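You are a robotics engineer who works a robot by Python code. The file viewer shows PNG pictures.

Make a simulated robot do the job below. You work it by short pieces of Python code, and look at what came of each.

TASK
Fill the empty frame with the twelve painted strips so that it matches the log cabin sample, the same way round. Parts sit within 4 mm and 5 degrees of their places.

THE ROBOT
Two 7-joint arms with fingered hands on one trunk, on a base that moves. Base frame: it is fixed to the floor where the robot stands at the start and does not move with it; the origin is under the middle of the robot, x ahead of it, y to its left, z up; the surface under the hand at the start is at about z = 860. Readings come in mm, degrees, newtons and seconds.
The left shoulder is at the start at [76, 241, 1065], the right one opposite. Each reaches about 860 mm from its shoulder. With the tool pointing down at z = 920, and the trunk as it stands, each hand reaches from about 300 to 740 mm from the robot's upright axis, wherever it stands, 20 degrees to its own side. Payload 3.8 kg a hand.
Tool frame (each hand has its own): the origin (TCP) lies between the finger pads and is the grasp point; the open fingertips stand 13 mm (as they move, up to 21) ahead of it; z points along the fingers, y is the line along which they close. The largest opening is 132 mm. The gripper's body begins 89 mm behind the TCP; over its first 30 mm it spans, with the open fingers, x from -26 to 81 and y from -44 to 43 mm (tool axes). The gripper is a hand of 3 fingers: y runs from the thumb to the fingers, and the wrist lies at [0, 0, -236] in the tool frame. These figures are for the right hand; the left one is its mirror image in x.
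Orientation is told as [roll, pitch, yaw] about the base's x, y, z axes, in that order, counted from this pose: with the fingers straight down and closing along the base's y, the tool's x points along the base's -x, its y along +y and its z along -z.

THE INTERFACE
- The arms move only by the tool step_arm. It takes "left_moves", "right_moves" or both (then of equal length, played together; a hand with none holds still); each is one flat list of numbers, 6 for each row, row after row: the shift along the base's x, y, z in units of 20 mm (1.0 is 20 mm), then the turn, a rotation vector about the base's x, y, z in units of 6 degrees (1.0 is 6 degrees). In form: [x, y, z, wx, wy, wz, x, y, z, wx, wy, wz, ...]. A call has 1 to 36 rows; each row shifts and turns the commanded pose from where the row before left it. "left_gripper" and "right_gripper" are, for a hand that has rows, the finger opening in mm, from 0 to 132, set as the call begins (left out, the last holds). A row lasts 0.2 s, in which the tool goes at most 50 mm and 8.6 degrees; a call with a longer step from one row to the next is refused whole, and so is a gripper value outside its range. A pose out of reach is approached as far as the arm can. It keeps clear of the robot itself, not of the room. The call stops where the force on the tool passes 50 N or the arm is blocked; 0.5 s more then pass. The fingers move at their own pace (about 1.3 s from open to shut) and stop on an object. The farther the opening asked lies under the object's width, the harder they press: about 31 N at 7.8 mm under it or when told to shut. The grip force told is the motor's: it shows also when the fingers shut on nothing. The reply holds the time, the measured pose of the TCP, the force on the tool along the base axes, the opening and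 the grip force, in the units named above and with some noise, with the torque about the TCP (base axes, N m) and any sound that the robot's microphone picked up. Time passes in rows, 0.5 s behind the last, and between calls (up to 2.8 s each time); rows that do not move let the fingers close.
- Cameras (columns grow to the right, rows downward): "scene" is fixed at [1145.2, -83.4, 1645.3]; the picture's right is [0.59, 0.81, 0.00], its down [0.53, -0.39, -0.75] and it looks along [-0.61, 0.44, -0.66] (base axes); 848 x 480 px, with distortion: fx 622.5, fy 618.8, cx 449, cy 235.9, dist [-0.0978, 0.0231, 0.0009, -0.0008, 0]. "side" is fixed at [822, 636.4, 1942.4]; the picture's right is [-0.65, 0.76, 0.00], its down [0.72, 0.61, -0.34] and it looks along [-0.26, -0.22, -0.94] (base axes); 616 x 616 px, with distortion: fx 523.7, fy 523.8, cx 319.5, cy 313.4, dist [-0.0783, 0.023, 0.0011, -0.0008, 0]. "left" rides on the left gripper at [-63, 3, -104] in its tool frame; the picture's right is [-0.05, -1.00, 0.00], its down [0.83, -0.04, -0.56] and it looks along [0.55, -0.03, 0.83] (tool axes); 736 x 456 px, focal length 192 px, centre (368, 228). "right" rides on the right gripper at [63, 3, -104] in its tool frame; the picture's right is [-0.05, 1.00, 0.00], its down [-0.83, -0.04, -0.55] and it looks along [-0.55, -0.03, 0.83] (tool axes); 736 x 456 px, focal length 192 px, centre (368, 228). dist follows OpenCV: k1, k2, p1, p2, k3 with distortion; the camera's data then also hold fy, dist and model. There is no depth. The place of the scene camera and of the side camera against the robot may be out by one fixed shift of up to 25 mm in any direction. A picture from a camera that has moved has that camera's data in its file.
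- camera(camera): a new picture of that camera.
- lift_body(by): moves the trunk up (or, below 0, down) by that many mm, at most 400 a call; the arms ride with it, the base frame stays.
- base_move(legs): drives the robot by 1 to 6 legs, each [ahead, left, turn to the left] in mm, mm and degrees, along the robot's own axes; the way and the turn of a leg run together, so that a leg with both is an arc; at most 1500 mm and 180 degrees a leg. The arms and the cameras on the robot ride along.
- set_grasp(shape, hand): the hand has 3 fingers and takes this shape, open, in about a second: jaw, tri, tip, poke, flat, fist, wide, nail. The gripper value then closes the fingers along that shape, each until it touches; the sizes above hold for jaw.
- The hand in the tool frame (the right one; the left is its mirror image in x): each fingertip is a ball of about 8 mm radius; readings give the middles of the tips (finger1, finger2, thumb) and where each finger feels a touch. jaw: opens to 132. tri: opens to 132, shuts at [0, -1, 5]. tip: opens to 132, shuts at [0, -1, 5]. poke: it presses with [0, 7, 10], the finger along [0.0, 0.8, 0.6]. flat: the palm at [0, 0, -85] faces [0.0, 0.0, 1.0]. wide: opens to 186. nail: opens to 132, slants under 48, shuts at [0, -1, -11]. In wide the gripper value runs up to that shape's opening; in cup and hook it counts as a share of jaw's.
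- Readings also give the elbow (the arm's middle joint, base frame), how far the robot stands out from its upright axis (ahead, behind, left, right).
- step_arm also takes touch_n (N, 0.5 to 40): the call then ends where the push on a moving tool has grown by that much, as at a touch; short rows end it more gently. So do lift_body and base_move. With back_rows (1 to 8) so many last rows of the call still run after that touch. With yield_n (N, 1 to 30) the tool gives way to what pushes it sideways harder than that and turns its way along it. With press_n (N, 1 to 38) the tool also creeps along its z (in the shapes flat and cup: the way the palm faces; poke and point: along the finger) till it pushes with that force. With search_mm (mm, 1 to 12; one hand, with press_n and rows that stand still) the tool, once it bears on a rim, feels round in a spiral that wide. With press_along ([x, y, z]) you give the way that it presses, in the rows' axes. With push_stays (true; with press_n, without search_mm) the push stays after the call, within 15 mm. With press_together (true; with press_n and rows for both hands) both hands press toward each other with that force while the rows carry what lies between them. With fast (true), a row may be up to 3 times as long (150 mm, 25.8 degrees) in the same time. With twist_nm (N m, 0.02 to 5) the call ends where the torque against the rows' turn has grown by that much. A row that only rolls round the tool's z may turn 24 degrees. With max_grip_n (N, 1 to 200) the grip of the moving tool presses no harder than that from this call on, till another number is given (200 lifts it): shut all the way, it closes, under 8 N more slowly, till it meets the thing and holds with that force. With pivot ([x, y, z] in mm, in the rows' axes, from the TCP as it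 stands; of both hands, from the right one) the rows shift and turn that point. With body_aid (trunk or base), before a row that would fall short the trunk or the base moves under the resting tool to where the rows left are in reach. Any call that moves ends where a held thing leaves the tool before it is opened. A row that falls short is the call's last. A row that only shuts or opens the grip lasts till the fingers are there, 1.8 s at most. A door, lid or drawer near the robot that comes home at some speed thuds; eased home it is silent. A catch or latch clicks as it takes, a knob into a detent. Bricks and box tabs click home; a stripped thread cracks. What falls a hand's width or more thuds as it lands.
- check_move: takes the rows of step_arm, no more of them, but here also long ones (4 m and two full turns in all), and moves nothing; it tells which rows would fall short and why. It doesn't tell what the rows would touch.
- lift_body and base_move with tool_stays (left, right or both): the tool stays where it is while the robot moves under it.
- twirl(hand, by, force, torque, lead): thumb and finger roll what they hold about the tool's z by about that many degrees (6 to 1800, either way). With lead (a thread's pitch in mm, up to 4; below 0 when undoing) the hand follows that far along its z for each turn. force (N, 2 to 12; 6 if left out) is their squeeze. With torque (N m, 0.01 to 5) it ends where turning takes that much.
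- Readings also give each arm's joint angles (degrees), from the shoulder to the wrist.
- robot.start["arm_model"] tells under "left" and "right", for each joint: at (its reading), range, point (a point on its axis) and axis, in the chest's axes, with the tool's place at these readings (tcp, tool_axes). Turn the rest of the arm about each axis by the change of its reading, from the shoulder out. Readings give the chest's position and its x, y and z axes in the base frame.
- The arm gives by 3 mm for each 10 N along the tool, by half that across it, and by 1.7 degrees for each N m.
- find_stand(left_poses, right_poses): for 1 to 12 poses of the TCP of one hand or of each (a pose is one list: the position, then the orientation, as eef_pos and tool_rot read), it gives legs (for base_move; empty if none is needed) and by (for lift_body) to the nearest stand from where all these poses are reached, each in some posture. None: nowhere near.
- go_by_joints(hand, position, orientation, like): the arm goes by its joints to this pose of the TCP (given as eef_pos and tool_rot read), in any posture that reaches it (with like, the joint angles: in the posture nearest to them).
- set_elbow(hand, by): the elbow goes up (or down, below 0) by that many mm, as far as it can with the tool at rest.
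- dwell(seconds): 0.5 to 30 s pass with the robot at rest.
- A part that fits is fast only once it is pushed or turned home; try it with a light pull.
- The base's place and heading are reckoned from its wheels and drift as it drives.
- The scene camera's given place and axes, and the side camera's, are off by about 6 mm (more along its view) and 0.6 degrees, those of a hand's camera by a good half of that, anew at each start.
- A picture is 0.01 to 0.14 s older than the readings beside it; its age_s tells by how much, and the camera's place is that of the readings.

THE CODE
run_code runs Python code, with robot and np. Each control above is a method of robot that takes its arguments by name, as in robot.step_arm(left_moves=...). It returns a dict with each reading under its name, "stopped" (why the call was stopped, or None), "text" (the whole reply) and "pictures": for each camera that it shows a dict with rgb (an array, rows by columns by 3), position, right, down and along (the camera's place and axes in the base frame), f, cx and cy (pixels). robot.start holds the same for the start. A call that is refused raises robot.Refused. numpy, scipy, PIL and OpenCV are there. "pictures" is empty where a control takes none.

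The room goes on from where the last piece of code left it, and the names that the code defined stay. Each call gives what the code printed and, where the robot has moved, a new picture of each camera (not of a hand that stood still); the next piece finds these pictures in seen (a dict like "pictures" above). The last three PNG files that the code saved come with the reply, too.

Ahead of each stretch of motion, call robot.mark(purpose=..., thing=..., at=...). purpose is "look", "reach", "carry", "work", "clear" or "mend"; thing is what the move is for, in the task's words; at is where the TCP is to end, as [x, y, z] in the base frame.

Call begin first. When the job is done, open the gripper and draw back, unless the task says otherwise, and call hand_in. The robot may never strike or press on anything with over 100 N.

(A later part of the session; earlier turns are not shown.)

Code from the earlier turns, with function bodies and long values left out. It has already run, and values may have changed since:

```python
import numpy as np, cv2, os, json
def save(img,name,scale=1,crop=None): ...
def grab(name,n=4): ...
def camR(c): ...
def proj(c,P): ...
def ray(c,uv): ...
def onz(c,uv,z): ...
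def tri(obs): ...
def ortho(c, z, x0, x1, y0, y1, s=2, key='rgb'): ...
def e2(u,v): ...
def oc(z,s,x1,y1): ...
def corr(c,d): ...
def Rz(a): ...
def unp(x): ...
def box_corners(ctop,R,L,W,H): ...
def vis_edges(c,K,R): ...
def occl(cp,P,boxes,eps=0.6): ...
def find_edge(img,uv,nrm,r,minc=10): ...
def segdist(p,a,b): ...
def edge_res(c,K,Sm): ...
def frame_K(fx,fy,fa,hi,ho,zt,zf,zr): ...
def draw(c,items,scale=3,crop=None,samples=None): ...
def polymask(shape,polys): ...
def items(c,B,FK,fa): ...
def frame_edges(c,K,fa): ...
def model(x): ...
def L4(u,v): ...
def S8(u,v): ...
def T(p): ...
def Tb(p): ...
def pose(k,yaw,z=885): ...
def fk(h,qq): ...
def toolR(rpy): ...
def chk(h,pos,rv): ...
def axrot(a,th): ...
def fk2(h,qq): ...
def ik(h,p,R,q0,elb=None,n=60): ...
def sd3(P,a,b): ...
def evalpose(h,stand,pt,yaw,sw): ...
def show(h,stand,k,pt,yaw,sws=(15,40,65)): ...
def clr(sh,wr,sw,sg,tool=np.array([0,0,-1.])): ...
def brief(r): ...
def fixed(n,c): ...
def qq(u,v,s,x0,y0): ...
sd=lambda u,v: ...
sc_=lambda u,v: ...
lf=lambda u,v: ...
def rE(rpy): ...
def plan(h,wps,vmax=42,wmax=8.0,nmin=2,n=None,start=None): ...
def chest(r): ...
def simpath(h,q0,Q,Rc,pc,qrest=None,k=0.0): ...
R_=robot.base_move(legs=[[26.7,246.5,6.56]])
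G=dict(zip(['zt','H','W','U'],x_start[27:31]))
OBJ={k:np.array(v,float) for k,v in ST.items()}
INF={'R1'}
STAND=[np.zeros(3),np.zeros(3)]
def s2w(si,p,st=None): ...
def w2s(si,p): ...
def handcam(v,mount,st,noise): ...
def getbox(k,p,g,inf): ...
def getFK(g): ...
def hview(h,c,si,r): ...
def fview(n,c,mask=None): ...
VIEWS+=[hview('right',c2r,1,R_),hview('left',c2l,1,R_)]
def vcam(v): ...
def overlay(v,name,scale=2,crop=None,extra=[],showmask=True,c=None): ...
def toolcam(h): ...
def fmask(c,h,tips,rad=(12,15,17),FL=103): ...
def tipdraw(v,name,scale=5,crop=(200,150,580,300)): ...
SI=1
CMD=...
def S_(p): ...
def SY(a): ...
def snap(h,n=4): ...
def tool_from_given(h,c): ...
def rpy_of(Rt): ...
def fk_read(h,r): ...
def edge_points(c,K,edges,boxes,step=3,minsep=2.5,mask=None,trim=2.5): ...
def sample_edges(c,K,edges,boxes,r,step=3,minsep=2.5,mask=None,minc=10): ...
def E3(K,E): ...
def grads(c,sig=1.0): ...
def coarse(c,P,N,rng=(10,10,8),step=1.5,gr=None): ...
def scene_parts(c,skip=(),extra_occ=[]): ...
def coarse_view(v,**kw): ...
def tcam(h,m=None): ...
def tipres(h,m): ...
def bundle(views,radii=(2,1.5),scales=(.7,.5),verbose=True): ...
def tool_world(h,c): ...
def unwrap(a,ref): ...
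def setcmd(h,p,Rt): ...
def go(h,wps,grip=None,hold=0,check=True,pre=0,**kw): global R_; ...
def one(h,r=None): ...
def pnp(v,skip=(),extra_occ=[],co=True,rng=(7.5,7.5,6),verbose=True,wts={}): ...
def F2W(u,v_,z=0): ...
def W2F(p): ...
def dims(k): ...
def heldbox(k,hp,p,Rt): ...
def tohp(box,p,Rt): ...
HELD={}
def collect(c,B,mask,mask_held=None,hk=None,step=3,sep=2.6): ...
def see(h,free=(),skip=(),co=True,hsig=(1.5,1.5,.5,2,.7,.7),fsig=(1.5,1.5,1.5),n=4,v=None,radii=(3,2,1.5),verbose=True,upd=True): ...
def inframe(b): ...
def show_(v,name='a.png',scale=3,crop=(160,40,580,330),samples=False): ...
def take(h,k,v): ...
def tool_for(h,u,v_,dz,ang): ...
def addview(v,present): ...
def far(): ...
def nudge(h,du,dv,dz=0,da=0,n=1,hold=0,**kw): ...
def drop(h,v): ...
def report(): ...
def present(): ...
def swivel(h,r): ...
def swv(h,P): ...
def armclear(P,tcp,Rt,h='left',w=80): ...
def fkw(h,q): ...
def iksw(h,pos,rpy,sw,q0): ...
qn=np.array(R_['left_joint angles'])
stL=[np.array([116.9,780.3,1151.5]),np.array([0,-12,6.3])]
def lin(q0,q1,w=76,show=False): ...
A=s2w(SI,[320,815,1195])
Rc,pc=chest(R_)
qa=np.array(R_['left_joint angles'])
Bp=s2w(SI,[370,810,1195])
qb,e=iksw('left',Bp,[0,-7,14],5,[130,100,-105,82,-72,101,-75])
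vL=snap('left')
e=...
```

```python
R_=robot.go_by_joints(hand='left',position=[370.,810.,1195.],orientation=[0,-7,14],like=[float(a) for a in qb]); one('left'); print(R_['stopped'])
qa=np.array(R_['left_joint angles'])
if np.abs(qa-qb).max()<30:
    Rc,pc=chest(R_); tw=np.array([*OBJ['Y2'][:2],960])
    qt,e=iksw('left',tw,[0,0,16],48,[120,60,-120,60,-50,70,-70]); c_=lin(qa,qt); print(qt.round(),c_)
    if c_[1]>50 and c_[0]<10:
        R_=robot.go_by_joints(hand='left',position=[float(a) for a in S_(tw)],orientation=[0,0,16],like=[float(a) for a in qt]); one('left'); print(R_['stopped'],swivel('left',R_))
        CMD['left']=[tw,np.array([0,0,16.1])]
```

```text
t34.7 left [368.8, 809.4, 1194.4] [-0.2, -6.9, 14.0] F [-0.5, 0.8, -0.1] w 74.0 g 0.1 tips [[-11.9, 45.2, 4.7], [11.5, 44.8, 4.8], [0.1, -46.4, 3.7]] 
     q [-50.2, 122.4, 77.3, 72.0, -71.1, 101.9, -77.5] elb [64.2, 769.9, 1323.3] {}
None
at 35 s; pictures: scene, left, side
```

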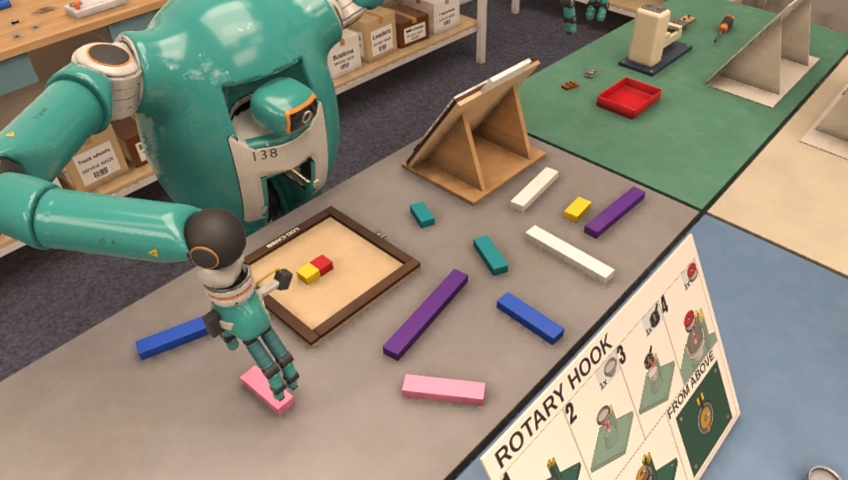

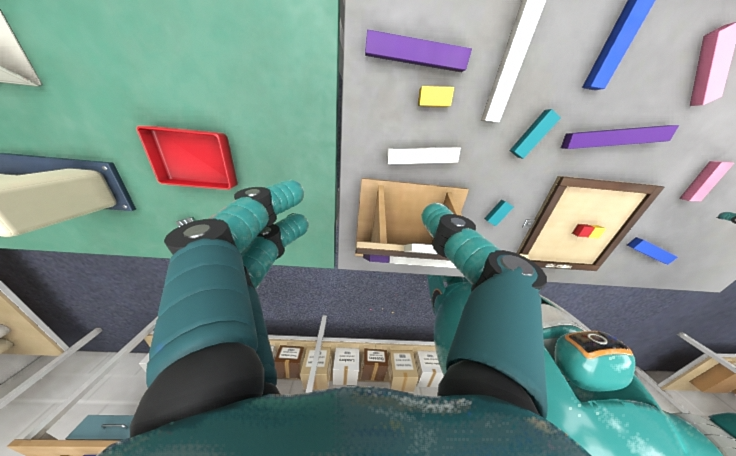

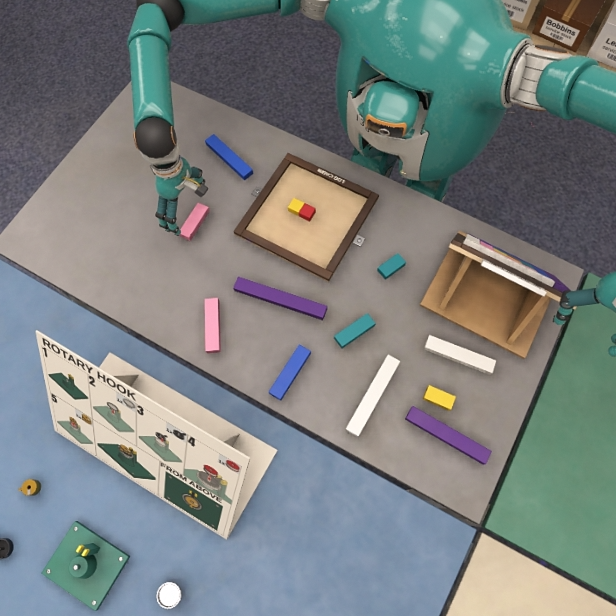

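```python
print(R_['text'])
CMD['left']=[s2w(SI,[370,810,1195]),np.array([0,-7,14.1])]
def chkp(h,wps,**kw):
    rows,Q=plan(h,wps,**kw); Rs=Rz(STAND[SI][2]); rows=np.c_[rows[:,:3]@Rs,rows[:,3:]@Rs]
    return robot.check_move(**{h+'_moves':[round(float(a),5) for a in rows.ravel()]})['text'].split('\n')[0]
print(chkp('left',[([*OBJ['Y2'][:2],1100],[0,0,16]),([*OBJ['Y2'][:2],876],[0,0,16])]))
Rc,pc=chest(R_); qa=np.array(R_['left_joint angles'])
for z in(1000,1060,1120,1180):
    for sw in (25,48):
        qt,e=iksw('left',[*OBJ['Y2'][:2],z],[0,0,16],sw,[120,60,-120,60,-50,70,-70]); print(z,sw,qt.round(),round(e,1),'direct',lin(qa,qt))
```

```text
time: 34.7
left_eef_pos: [368.8, 809.4, 1194.4]
left_tool_rot: [-0.2, -6.9, 14.0]
left_ft_force: [-0.5, 0.8, -0.1]
left_torque: [-0.07, 0.0, 0.0]
left_width: 74.0
left_grasp_force: 0.1
left_shape: jaw
left_fingertips: [[-11.9, 45.2, 4.7], [11.5, 44.8, 4.8], [0.1, -46.4, 3.7]]
left_joint angles: [-50.2, 122.4, 77.3, 72.0, -71.1, 101.9, -77.5]
left_elbow: [64.2, 769.9, 1323.3]
right_eef_pos: [542.5, 30.4, 934.6]
right_tool_rot: [0.1, 0.3, -76.0]
right_ft_force: [-0.5, 0.7, -0.2]
right_torque: [-0.03, 0.0, 0.0]
right_width: 101.6
right_grasp_force: 0.1
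right_shape: jaw
right_fingertips: [[11.7, 60.2, 6.4], [-11.7, 59.8, 4.4], [0.0, -61.2, 4.7]]
right_joint angles: [82.6, 66.4, -72.8, 92.1, 92.5, -83.7, 35.5]
right_elbow: [327.8, -174.4, 1197.5]
trunk travel left (down, up): [-476.0, 6.0]
robot x, y, heading: [16.1, 249.3, 6.3]
stands out: [578.0, 280.0, 589.0, 531.0]
chest position: [2.3, 249.6, 1178.5]
chest axes: [[0.9829, 0.1075, -0.1495], [-0.1087, 0.9941, 0.0], [0.1486, 0.0163, 0.9888]]
left hand would fall short: row 5, 6, 9, 10, 11, 12 (row 5: joint 1, 2 at its end (1 is at the shoulder); short by 20.0 mm and 1.0 degrees; another posture of the arm reaches the last pose; with body_aid the robot looks for a place from which the rows are in reach)
1000 25 [ 104.   72. -102.   72.  -68.   79.  -64.] 0.0 direct (35, 70)
1000 48 [ 121.   66. -134.   71.  -49.   68.  -72.] 0.0 direct (69, 48)
1060 25 [ 112.   72. -105.   69.  -65.   85.  -66.] 0.0 direct (57, 74)
1060 48 [ 128.   66. -136.   68.  -46.   74.  -74.] 0.0 direct (97, 65)
1120 25 [ 119.   71. -107.   63.  -62.   92.  -69.] 0.0 direct (91, 72)
1120 48 [ 133.   65. -137.   62.  -43.   82.  -76.] 0.0 direct (131, 61)
1180 25 [ 124.   68. -108.   54.  -61.   99.  -72.] 0.0 direct (136, 72)
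1180 48 [ 135.   62. -137.   54.  -42.   91.  -79.] 0.0 direct (176, 59)
at 35 s; pictures: scene, side
```

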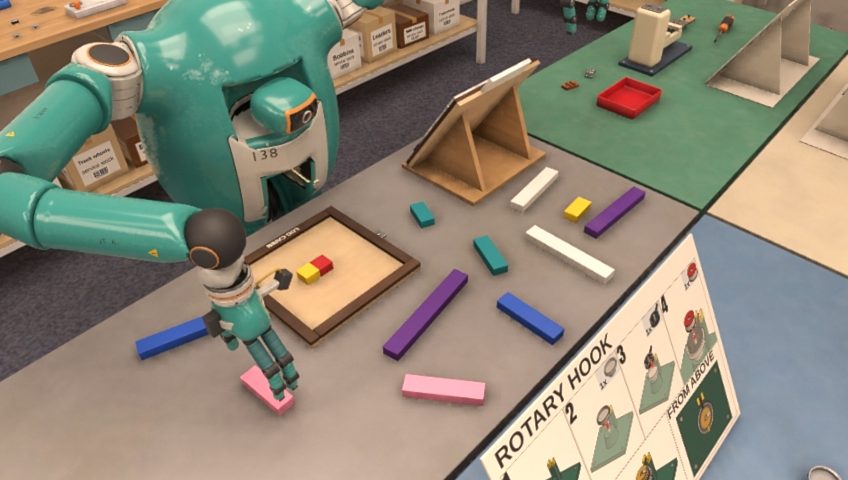

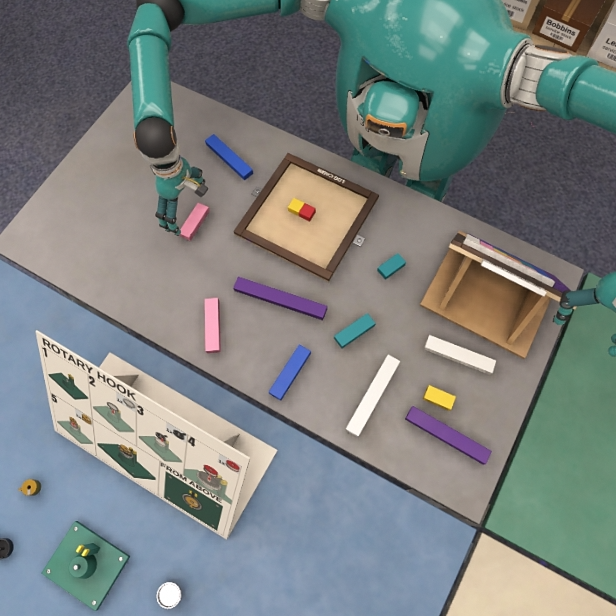

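```python
tw=np.array([*OBJ['Y2'][:2],1015])
qt,e=iksw('left',tw,[0,0,16],24,[110,70,-105,70,-65,80,-65]); print(qt.round(),lin(qa,qt))
for sw in(-25,-10,5,40):
    q2_,e=iksw('left',tw,[0,0,16],sw,[90,70,-70,70,-80,90,-65]); print(sw,q2_.round(),round(e,1),lin(qa,q2_))
try:
    R_=robot.go_by_joints(hand='left',position=[float(a) for a in S_(tw)],orientation=[0,0,16],like=[float(a) for a in qt]); one('left'); print(R_['stopped'],swivel('left',R_))
    CMD['left']=[tw,np.array([0,0,16.1])]
except robot.Refused as ex: print('refused',ex)
```

```text
[ 105.   73. -101.   71.  -68.   81.  -64.] (39, 76)
-25 [  70.   62.  -34.   70. -105.  110.  -63.] 0.0 (24, 29)
-10 [ 78.  68. -52.  71. -93. 101. -61.] 0.0 (21, 54)
5 [ 89.  72. -73.  71. -82.  92. -61.] 0.0 (23, 73)
40 [ 118.   69. -124.   71.  -55.   73.  -69.] 0.0 (61, 64)
t40.7 left [507.5, 710.5, 1014.8] [-0.2, 0.1, 16.0] F [0.3, 0.6, -0.8] w 74.0 g 0.0 tips [[-11.9, 45.2, 4.7], [11.5, 44.8, 4.8], [0.1, -46.4, 3.7]] 
     q [103.6, 72.9, -97.8, 71.3, -69.5, 82.4, -63.8] elb [209.1, 736.6, 1281.5] {}
None 20.7
at 41 s; pictures: scene, left, side
```

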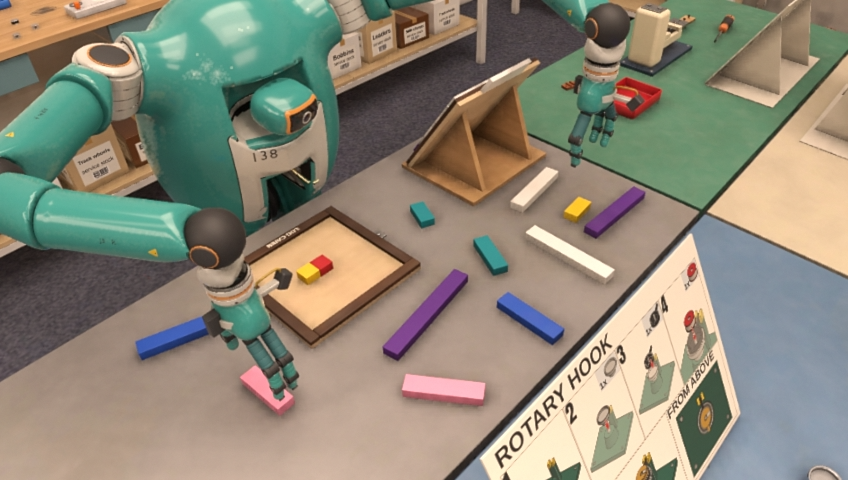

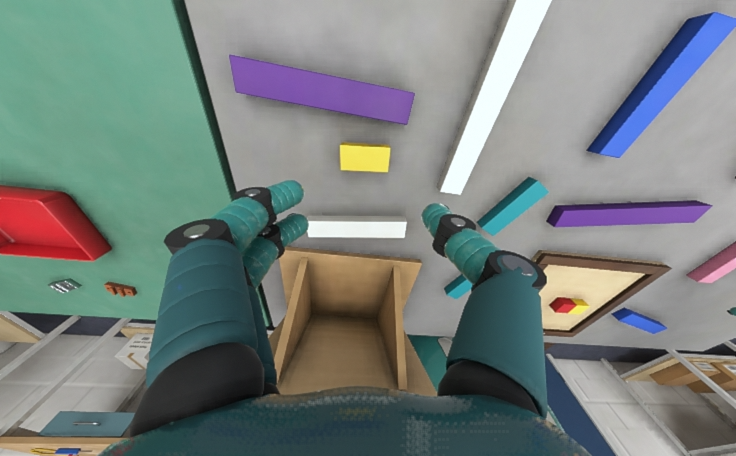

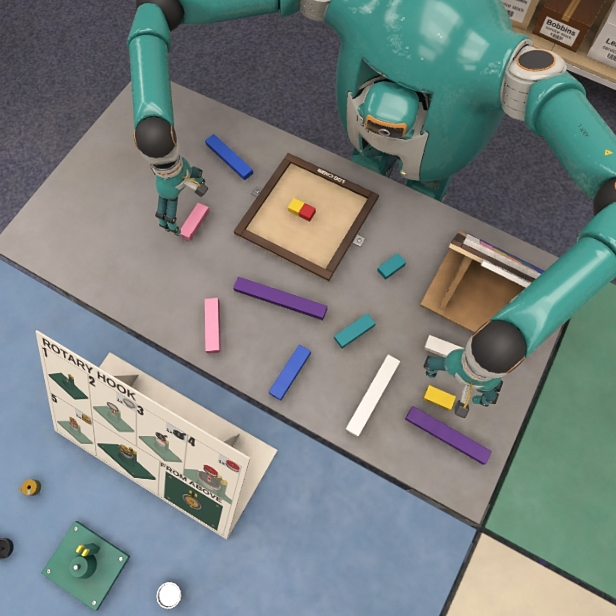

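```python
R_=robot.set_elbow(hand='left',by=65); one('left'); print(R_['stopped'],swivel('left',R_))
v=see('left'); show_(v,'a.png',2,None)
only=[k for k in present() if k not in('T2','B5','K3')]+['F']
addview(v,present()); VIEWS[-1]['only']=only
vL['only']=None; vL=see('left',v=vL,skip=['T2','K3','B5']); addview(vL,present()); VIEWS[-1]['only']=only
bundle(VIEWS,radii=(2,1.5),scales=(.6,.5))
v=see('left',v=v,free=['Y2'])
Rc,pc=chest(R_)
rows,Q=plan('left',[(S_([*OBJ['Y2'][:2],872]),[0,0,16])],start=[S_([*OBJ['Y2'][:2],1015]),np.array([0,0,16.])])
q,P,e=simpath('left',R_['left_joint angles'],Q,Rc,pc)[-1]; print(q.round(),swv('left',P),armclear(P,Q[-1,:3],toolR(Q[-1,3:]),w=76))
```

```text
t42.4 left [506.8, 712.6, 1015.4] [0.1, 0.0, 16.0] F [-1.1, 0.6, 0.4] w 74.0 g 0.0 tips [[-11.9, 45.2, 4.7], [11.5, 44.8, 4.8], [0.1, -46.4, 3.7]] 
     q [124.6, 64.5, -139.5, 70.4, -44.1, 67.2, -73.9] elb [224.8, 690.2, 1347.7] {}
None 50.0
 see [-1.5  0.   3. ] 0.9 noise [-0.5 -2.6  2.3 -0.   0.   0. ] {'P6': (109, 0.38), 'Y2': (53, 0.16), 'W5': (88, 0.26), 'W6': (132, 0.32), 'T2': (1, 0.3), 'T3': (64, 0.3), 'B4': (150, 0.16), 'P7': (148, 0.13), 'Y1': (5, 0.24), 'K3': (34, 0.28), 'B5': (34, 0.22), 'R1': (7, 0.3), 'F': (162, 0.13)}
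  tool [ 506.21  709.65 1013.  ] [ 0.05 -0.03 16.04]  minus cmd [ 0.9   0.98 -2.  ] -0.06
 see [-1.5  0.   0. ] 0.93 noise [-0.3 -1.5 -0.2 -0.1  0.1  0.1] {'P6': (79, 0.07), 'Y2': (22, 0.19), 'W5': (48, 0.29), 'W6': (87, 0.3), 'T3': (59, 0.17), 'B4': (57, 0.1), 'P7': (80, 0.25), 'K4': (13, 0.12), 'Y1': (2, 0.16), 'R1': (4, 0.14), 'F': (228, 0.12)}
  tool [ 318.92  812.15 1195.73] [-0.13 -6.65 13.68]  minus cmd [-186.39  103.48  180.73] -2.42
2 6060 0.196 [859.66  16.93  29.08  30.01 354.72 219.62  11.48 105.61 125.15   8.64  15.17]
1.5 6058 0.217 [859.75  16.93  29.08  30.   354.72 219.61  11.49 105.61 125.11   8.63  15.22]
mount {'left': array([ 1.357, -0.411,  1.827, -0.683,  0.331,  0.217,  1.005]), 'right': array([-2.569,  2.622, -5.837, -0.402, -0.091,  0.2  ,  1.   ])} 
stand [array([0., 0., 0.]), array([-0.95, -3.21,  0.08])] tipres [-0.1  0.1  0.   0.5]
[[0.2, -0.3, 0.1], [-0.6, 0.4, -0.6], [-0.4, 0.6, 0.1], [0.6, 0.2, 0.1], [0.2, 0.3, -0.8], [-0.7, -0.5, 0.0], [0.2, 0.3, -0.2], [-0.8, -0.3, -0.9], [0.9, 0.4, 0.1], [0.1, -0.9, 0.5], [-0.1, -0.9, 1.4], [0.2, -0.2, -0.4]]
 see [0.  0.  1.5] 0.9 noise [-0.2 -1.   1.5  0.  -0.  -0. ] {'P6': (109, 0.23), 'Y2': (53, 0.18), 'W5': (88, 0.23), 'W6': (132, 0.27), 'T3': (64, 0.25), 'B4': (150, 0.14), 'P7': (148, 0.13), 'Y1': (5, 0.21), 'K3': (34, 0.27), 'B5': (34, 0.23), 'R1': (7, 0.21), 'F': (162, 0.13)}
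  tool [ 505.74  709.19 1014.5 ] [ 0.12 -0.08 16.03]  minus cmd [ 0.43  0.52 -0.5 ] -0.07
[ 108.   59. -138.   70.  -44.   52.  -74.] 56.6 [120, 63, 139, 209, 195]
at 42 s; pictures: scene, side, a.png
```

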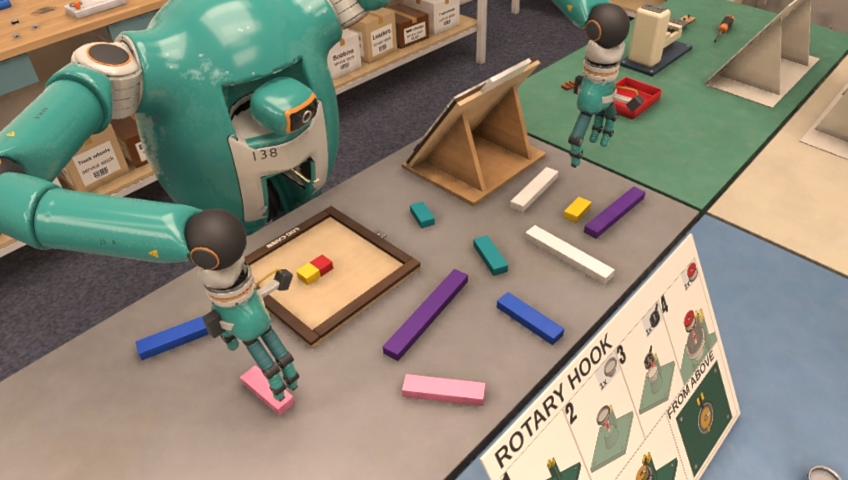

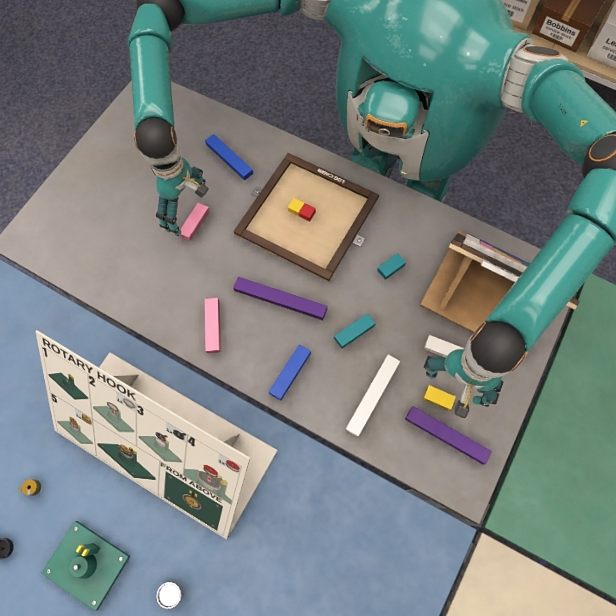

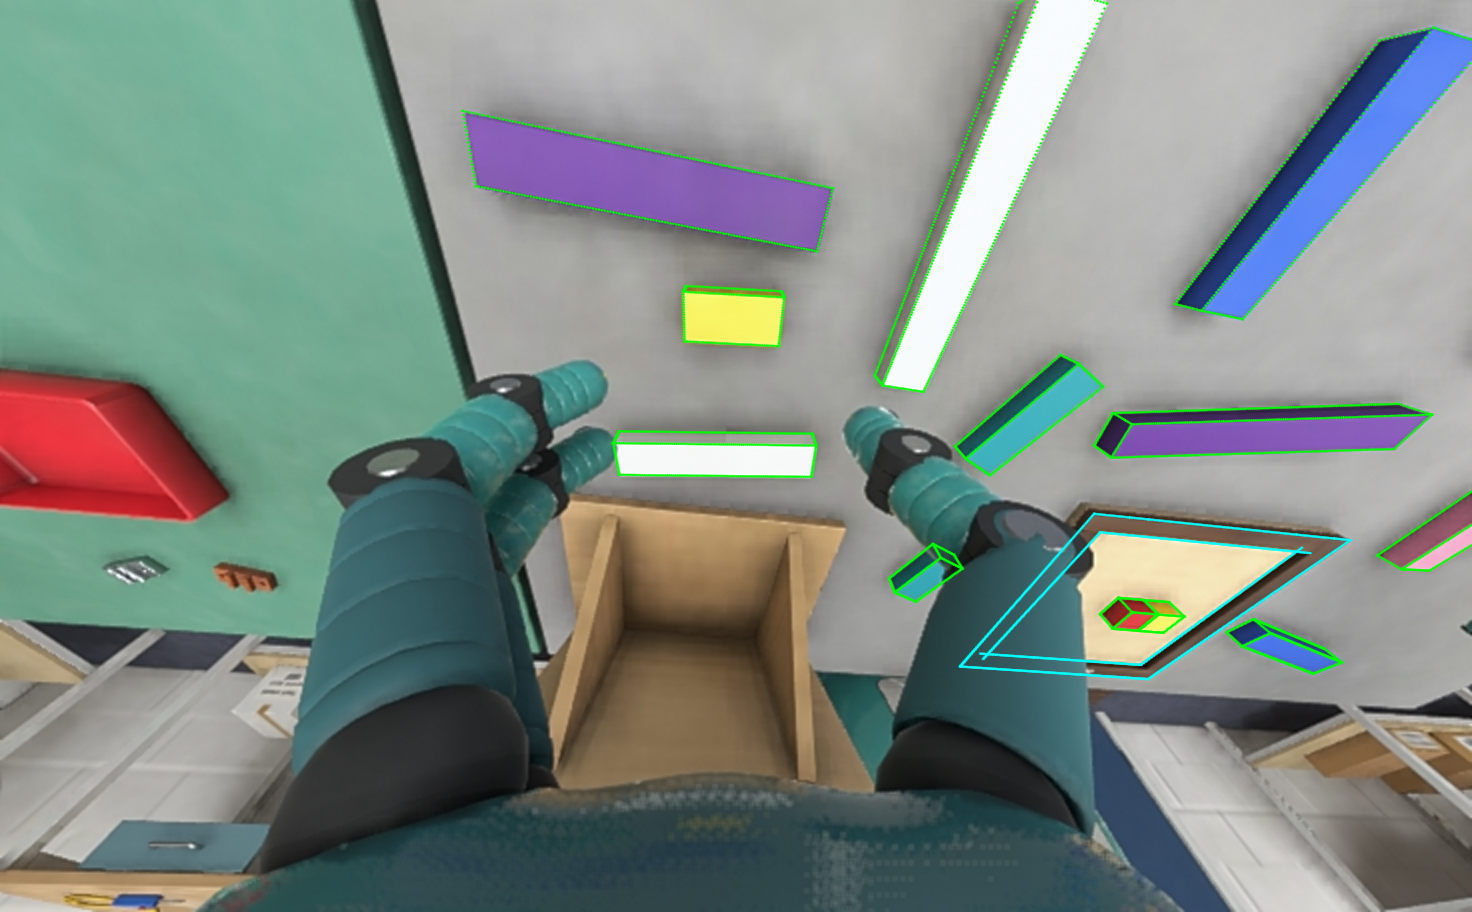

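```python
def upright(h,v):
    setcmd(h,v['p'],v['Rt'])
def relat(k,v):
    b=getbox(k,OBJ[k],G,k in INF); return tohp(b,v['p'],v['Rt']).round(2)
upright('left',v)
yaw=OBJ['Y2'][2]-90; tp=np.r_[OBJ['Y2'][:2],0]
r=go('left',[(tp+[0,0,930],[0,0,yaw]),(tp+[0,0,879],[0,0,yaw])],vmax=30); one('left')
r=go('left',[(tp+[0,0,869],[0,0,yaw])],n=8,touch_n=2); one('left')
v=see('left',free=['Y2']); print('Y2 in tool',relat('Y2',v),'tool over table',v['p'][2]-G['zt'],swivel('left',R_)); show_(v,'a.png',6,(260,140,480,270))
```

```text
t44.2 left [506.0, 709.9, 878.5] [0.1, 0.0, 16.0] F [-0.2, -0.7, 0.2] w 74.0 g 0.1 tips [[-11.9, 45.2, 4.7], [11.5, 44.8, 4.8], [0.1, -46.4, 3.7]] 
     q [102.9, 63.8, -124.1, 70.3, -56.6, 57.5, -68.0] elb [245.5, 712.0, 1260.5] {}
STOPPED stopped in row 6 (left hand): the force on the tool changed by as much as was asked; the commanded pose now lies on the row's line, as far along as the tool got
t45.9 left [505.4, 710.1, 874.4] [0.2, 0.0, 16.0] F [0.1, 0.6, -0.1] w 74.1 g 0.0 tips [[-11.9, 45.2, 4.7], [11.5, 44.8, 4.8], [0.1, -46.4, 3.7]] 
     q [102.5, 63.7, -124.1, 70.3, -56.8, 57.1, -67.9] elb [246.3, 712.4, 1259.2] {}
 see [ 0.  -1.5  0. ] 0.81 noise [-1.3 -0.2  0.5  0.  -0.   0. ] {'P6': (139, 0.25), 'Y2': (107, 0.15), 'W5': (133, 0.32), 'W6': (134, 0.59), 'T3': (146, 0.17), 'P7': (63, 0.27), 'F': (4, 0.74)}
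  tool [503.85 707.93 873.93] [ 0.16 -0.11 15.97]  minus cmd [-0.76 -0.28  4.93] -0.05
Y2 in tool [-1.13  0.1  -2.74 90.05  0.16  0.11] tool over table 14.17850303751004 44.7
at 46 s; pictures: scene, left, side, a.png
```

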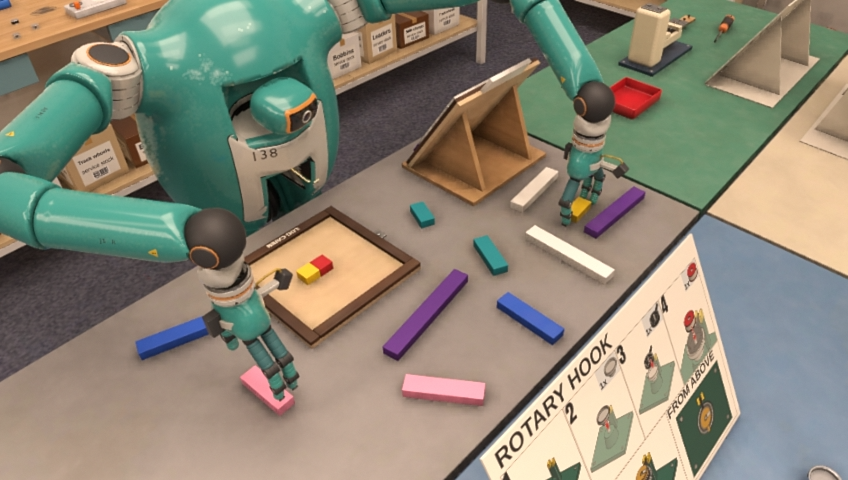

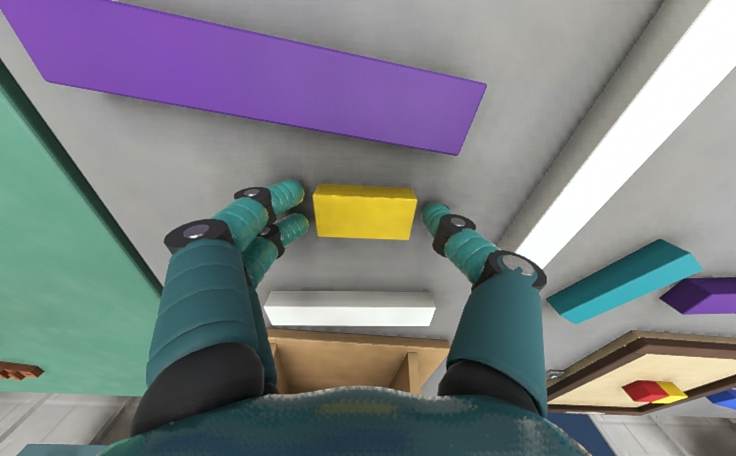

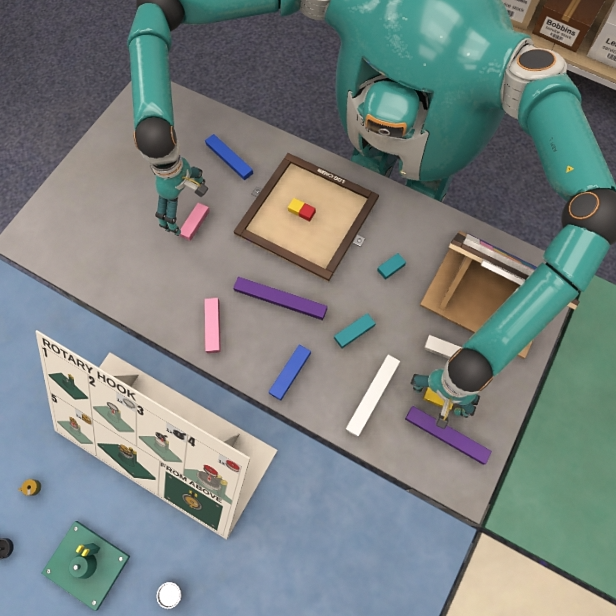

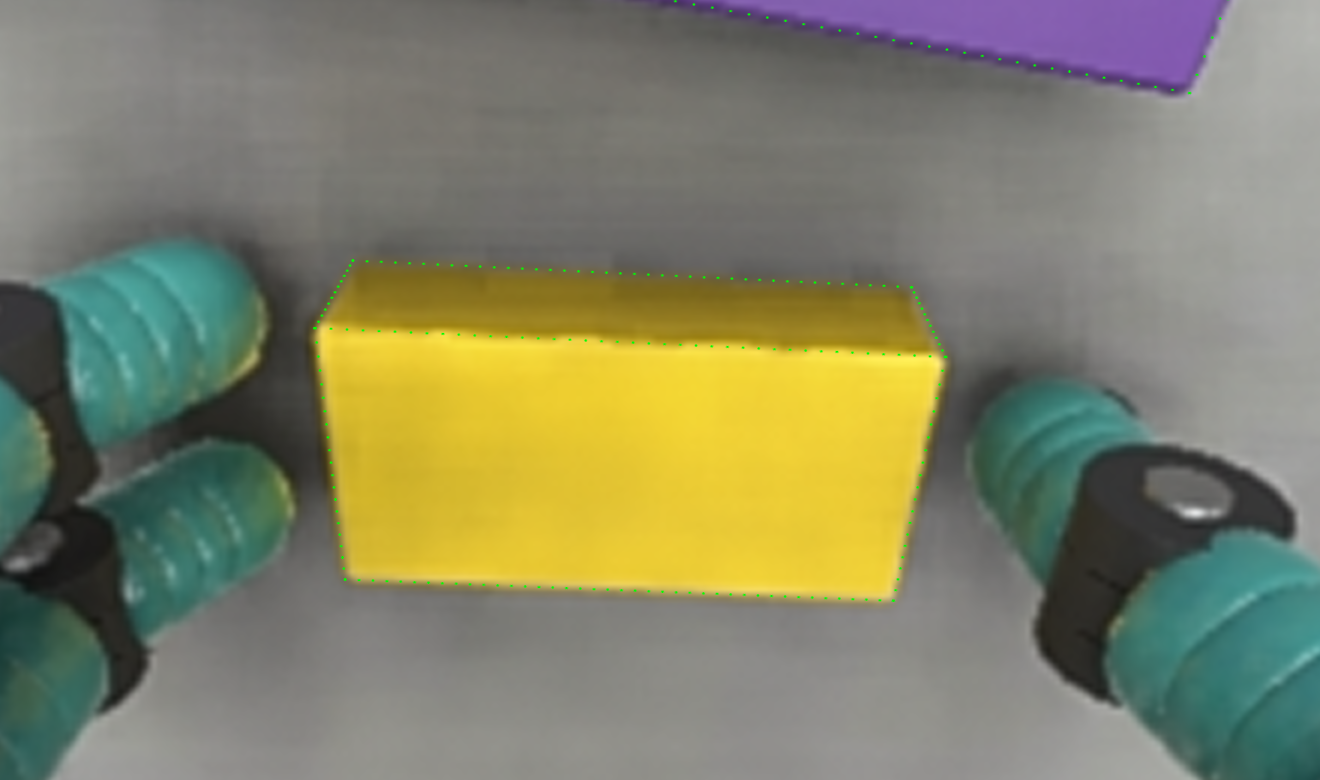

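```python
def close_on(h,k,v,up=1.5,f=10,fix=True):
    upright(h,v); rel=relat(k,v)
    d=v['Rt']@[rel[0] if fix else 0,0,0]+[0,0,up]
    go(h,[(CMD[h][0]+d,CMD[h][1])],n=1,hold=2,grip=max(dims(k)[0]-14,0),max_grip_n=f,check=False); one(h)
    w=see(h,skip=[k],verbose=False); take(h,k,w); w=see(h,v=w,hsig=(2,2,.3,3,.3,.3)); return w
def simclear(h,wps,w=80,**kw):
    global Rc,pc
    Rc,pc=chest(R_)
    rows,Q=plan(h,[(S_(a),np.array(b)-[0,0,STAND[SI][2]]) for a,b in wps],start=[S_(CMD[h][0]),CMD[h][1]-[0,0,STAND[SI][2]]],**kw)
    sim=simpath(h,R_[h+'_joint angles'],Q,Rc,pc)
    cl=np.array([armclear(P,x[:3],toolR(x[3:]),h,w) for (q,P,e),x in zip(sim,Q[1:])])
    print(' sim: min clear',cl.min(0),'end q',sim[-1][0].round(),'sw',swv(h,sim[-1][1]),'err',round(max(s[2] for s in sim),1))
    return cl.min()
v=close_on('left','Y2',v)
upright('left',v); tool_for.rp=(0,0); tool_for.ref=12
tp,tr=tool_for('left',32,-14.85,27,90); p0=CMD['left'][0]
wp=[(p0+[3,-8,40],CMD['left'][1]),(Tb([605,420,945]),[0,0,14]),(tp+[20,18,20],tr),(tp,tr)]
if simclear('left',wp)>25:
    robot.mark(purpose='carry',thing='longer yellow strip',at=[round(a) for a in S_(tp-[0,0,27])])
    r=go('left',wp); one('left'); print(swivel('left',R_))
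    v=see('left',skip=far()); show_(v,'a.png',4,(220,90,520,290))
```

```text
t46.9 left [507.1, 710.2, 876.7] [0.1, 0.0, 16.0] F [0.2, -0.8, -0.8] w 54.8 g 10.3 tips [[-12.5, 35.6, 4.7], [11.4, 35.8, 5.1], [0.2, -36.1, 4.3]] 
     q [102.4, 63.6, -123.9, 69.7, -56.6, 57.5, -68.3] elb [242.3, 713.5, 1259.2] {'left_touch': [[-12.2, 29.9, 4.9], [12.2, 30.5, 4.8], [0.4, -29.8, 3.9]]}
 see [ 0.  -1.5  1.5] 0.81 noise [-0.5 -1.4  1.5  0.  -0.   0.1] {'P6': (143, 0.14), 'W5': (129, 0.35), 'W6': (136, 0.76), 'T3': (143, 0.23), 'P7': (66, 0.18), 'Y2': (109, 0.19), 'F': (9, 0.8)}
  tool [505.51 708.71 875.27] [ 0.1  -0.05 16.  ]  minus cmd [ 0.57  0.47 -0.17] 0.03
  held [ 0.27  0.34 -1.39 90.05  0.11  0.32] | in frame [244.92 449.58  -8.65   4.56   0.01   0.26]
 sim: min clear [115  63 128 156 157] end q [ 128.   16. -116.   94.  -57.   48.   -3.] sw 51.3 err 0.0
t50.6 left [390.7, 212.5, 911.3] [-0.3, 0.4, 11.7] F [-0.8, 0.9, 0.4] w 53.8 g 10.2 tips [[-12.2, 34.8, 6.0], [11.7, 34.2, 4.5], [0.2, -36.1, 4.3]] 
     q [126.9, 16.5, -115.8, 93.6, -56.3, 48.3, -3.2] elb [308.7, 435.2, 1333.6] {'left_touch': [[-11.9, 29.3, 5.2], [11.7, 28.9, 4.8], [0.2, -30.0, 3.4]]}
50.8
 see [ 0.  -1.5  1.5] 0.95 noise [-1.4 -1.   0.9 -0.  -0.1  0.1] {'Y1': (11, 0.13), 'R1': (10, 0.13), 'Y2': (102, 0.17), 'F': (356, 0.1)}
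  tool [388.62 211.4  911.19] [-0.27  0.39 11.66]  minus cmd [-0.74  0.25  0.28] 0.22
  held [-0.16 -0.   -1.52 90.08  0.18  1.19] | in frame [ 31.76 -14.79  27.4    0.26   0.44   1.58]
at 51 s; pictures: scene, left, side, a.png
```

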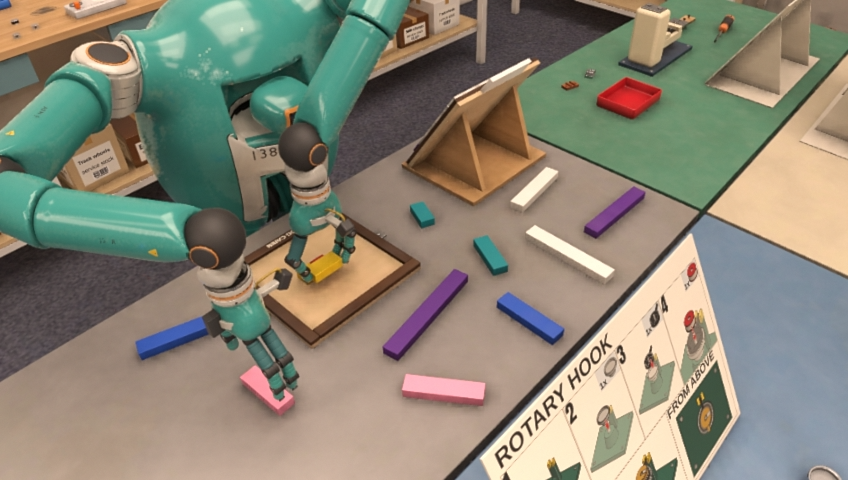

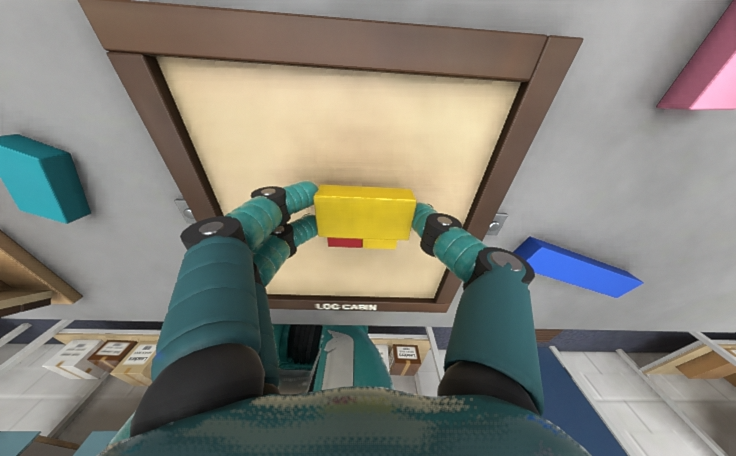

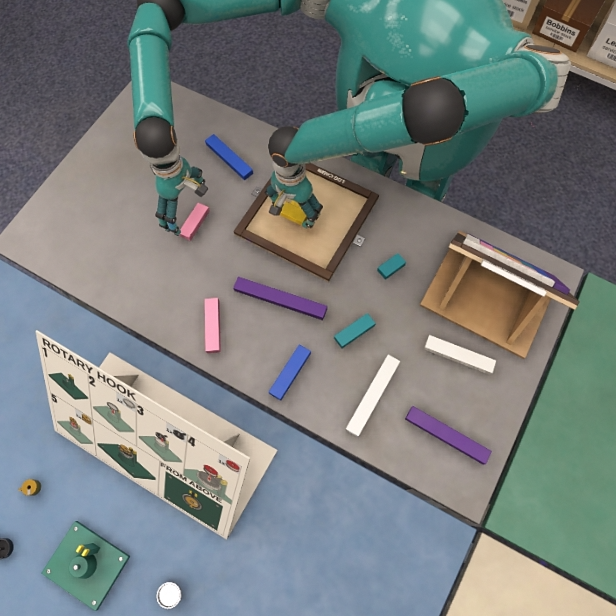

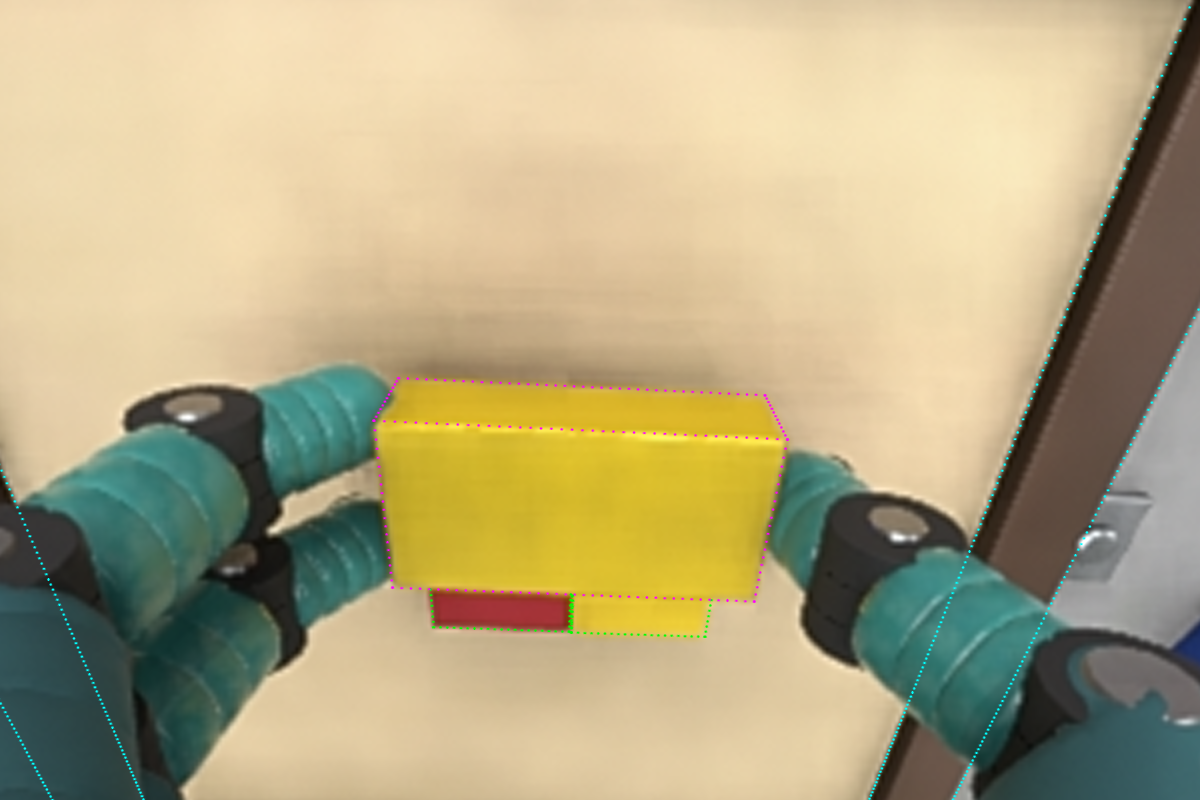

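```python
HS=(1.0,1.0,.4,1.5,.5,.15)
def seeF(h,**kw):
    if h in HELD: HELD[h][1][5]=kw.pop('roll',0.)
    return see(h,skip=far(),hsig=kw.pop('hsig',HS),**kw)
def aim(h,v,u,v_,dz,ang,level=True):
    upright(h,v); tool_for.rp=(0,0) if level else tuple(CMD[h][1][:2]); tool_for.ref=CMD[h][1][2]
    return tool_for(h,u,v_,dz,ang)
v=seeF('left',v=v)
tp,tr=aim('left',v,31.3,-14.85,1.3,90)
r=go('left',[(tp+[0,0,15],tr),(tp,tr)],vmax=9); one('left')
v=seeF('left',co=False); show_(v,'a.png',5,(240,140,490,300))
```

```text
see [ 0.  -1.5  1.5] 0.95 noise [-1.4 -1.   0.9 -0.  -0.1  0.1] {'Y1': (11, 0.13), 'R1': (10, 0.13), 'Y2': (103, 0.35), 'F': (356, 0.1)}
  tool [388.62 211.4  911.19] [-0.27  0.39 11.66]  minus cmd [-0.74  0.25  0.28] 0.22
  held [-0.09  0.   -1.55 90.18  0.17  0.08] | in frame [ 31.69 -14.79  27.43   0.35   0.44   0.48]
t51.9 left [389.7, 213.6, 886.0] [0.0, -0.1, 11.2] F [0.2, -0.3, 0.1] w 53.8 g 10.5 tips [[-12.2, 34.8, 6.0], [11.7, 34.2, 4.5], [0.2, -36.1, 4.3]] 
     q [125.0, 14.2, -117.5, 92.8, -58.5, 46.1, -2.2] elb [313.9, 426.9, 1319.1] {'left_touch': [[-12.5, 29.6, 5.1], [11.6, 29.0, 4.3], [0.2, -29.5, 4.6]]}
 see 0 0.0 noise [-0.8  1.2  0.3  0.2  0.  -0. ] {'Y1': (11, 1.03), 'R1': (16, 0.98), 'Y2': (87, 0.26), 'F': (296, 0.42)}
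  tool [387.7  210.65 886.39] [-0.01 -0.2  11.2 ]  minus cmd [-0.56 -0.62  1.32] -0.11
  held [-0.02  0.03 -1.4  90.21  0.13  0.06] | in frame [ 30.55 -15.31   2.48  -0.07   0.15  -0.14]
at 52 s; pictures: scene, left, side, a.png
```

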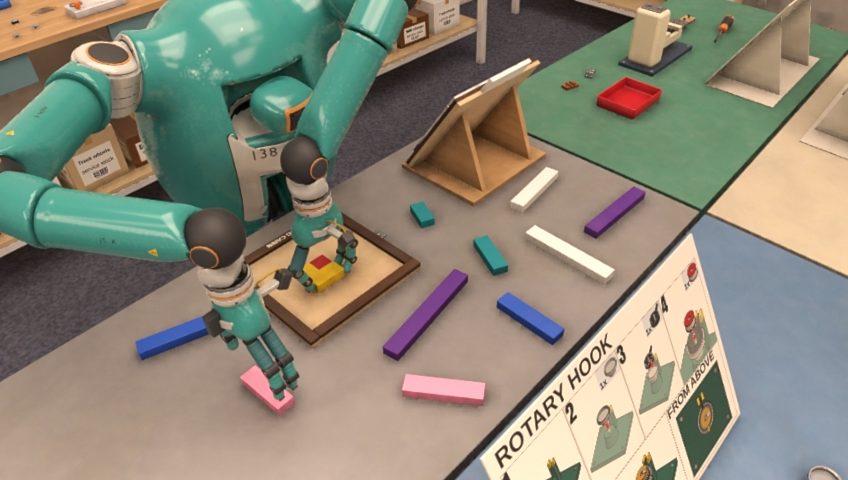

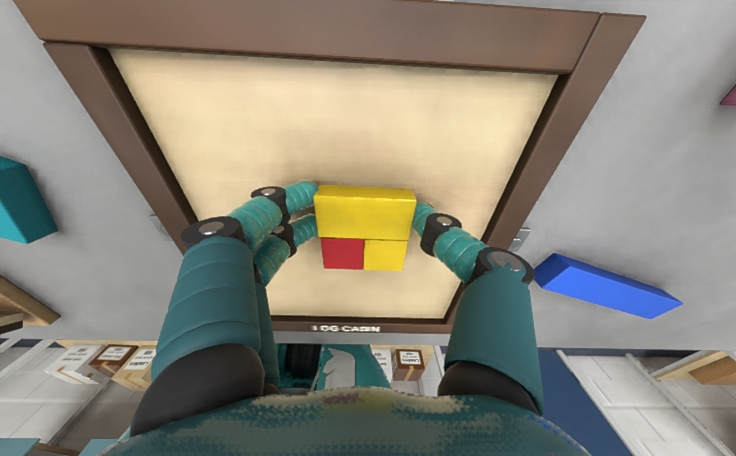

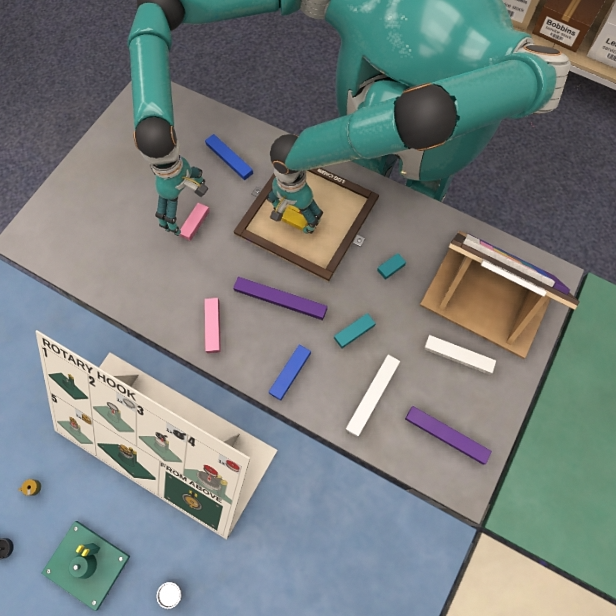

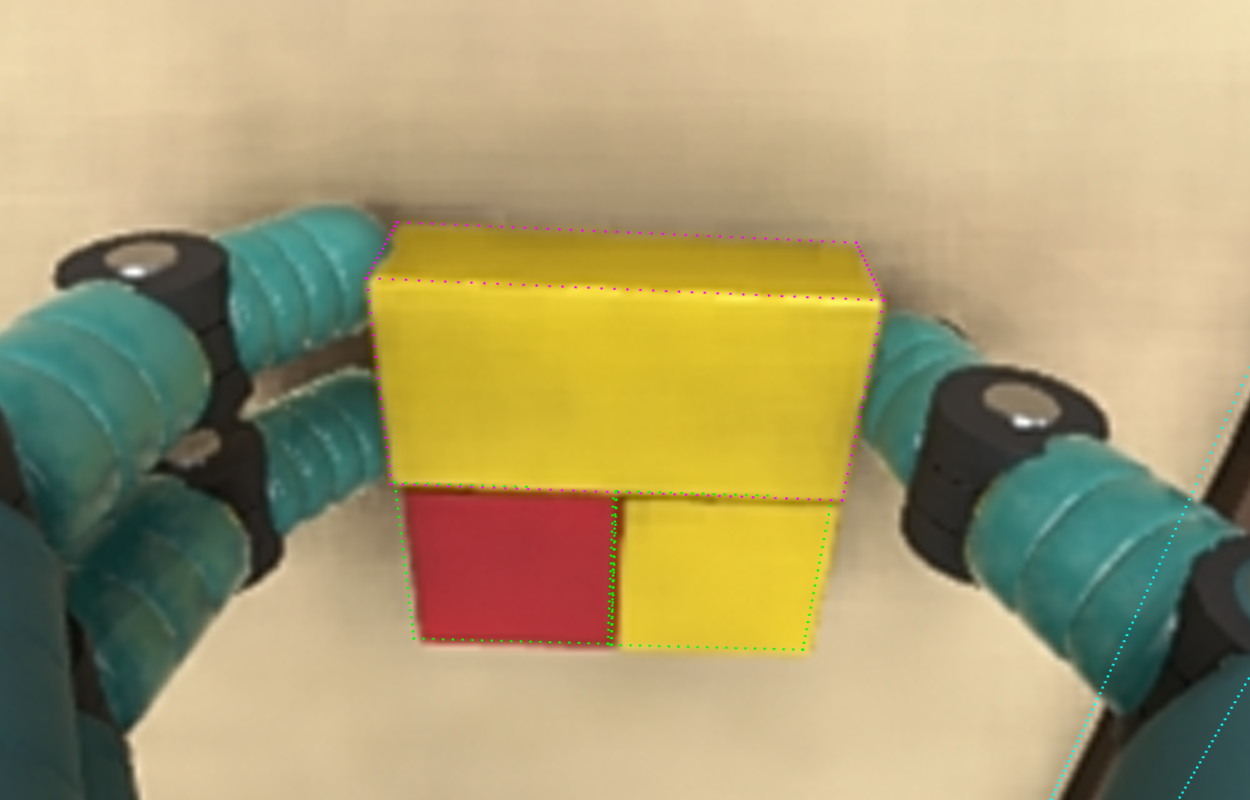

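```python
v=seeF('left',v=v); show_(v,'a.png',5,(240,140,490,300)); show_(v,'b.png',2,None)
```

```text
see [ 1.5 -1.5  1.5] 0.87 noise [-1.7 -0.2  1.2 -0.1 -0.1 -0. ] {'Y1': (19, 0.14), 'R1': (16, 0.16), 'Y2': (78, 0.3), 'F': (349, 0.17)}
  tool [387.52 211.85 885.24] [ 0.1   0.14 11.12]  minus cmd [-0.74  0.58  0.17] -0.19
  held [ 0.01  0.03 -1.31 90.19  0.12  0.06] | in frame [ 30.59 -14.11   1.23  -0.18   0.02   0.2 ]
at 52 s; pictures: a.png, b.png
```

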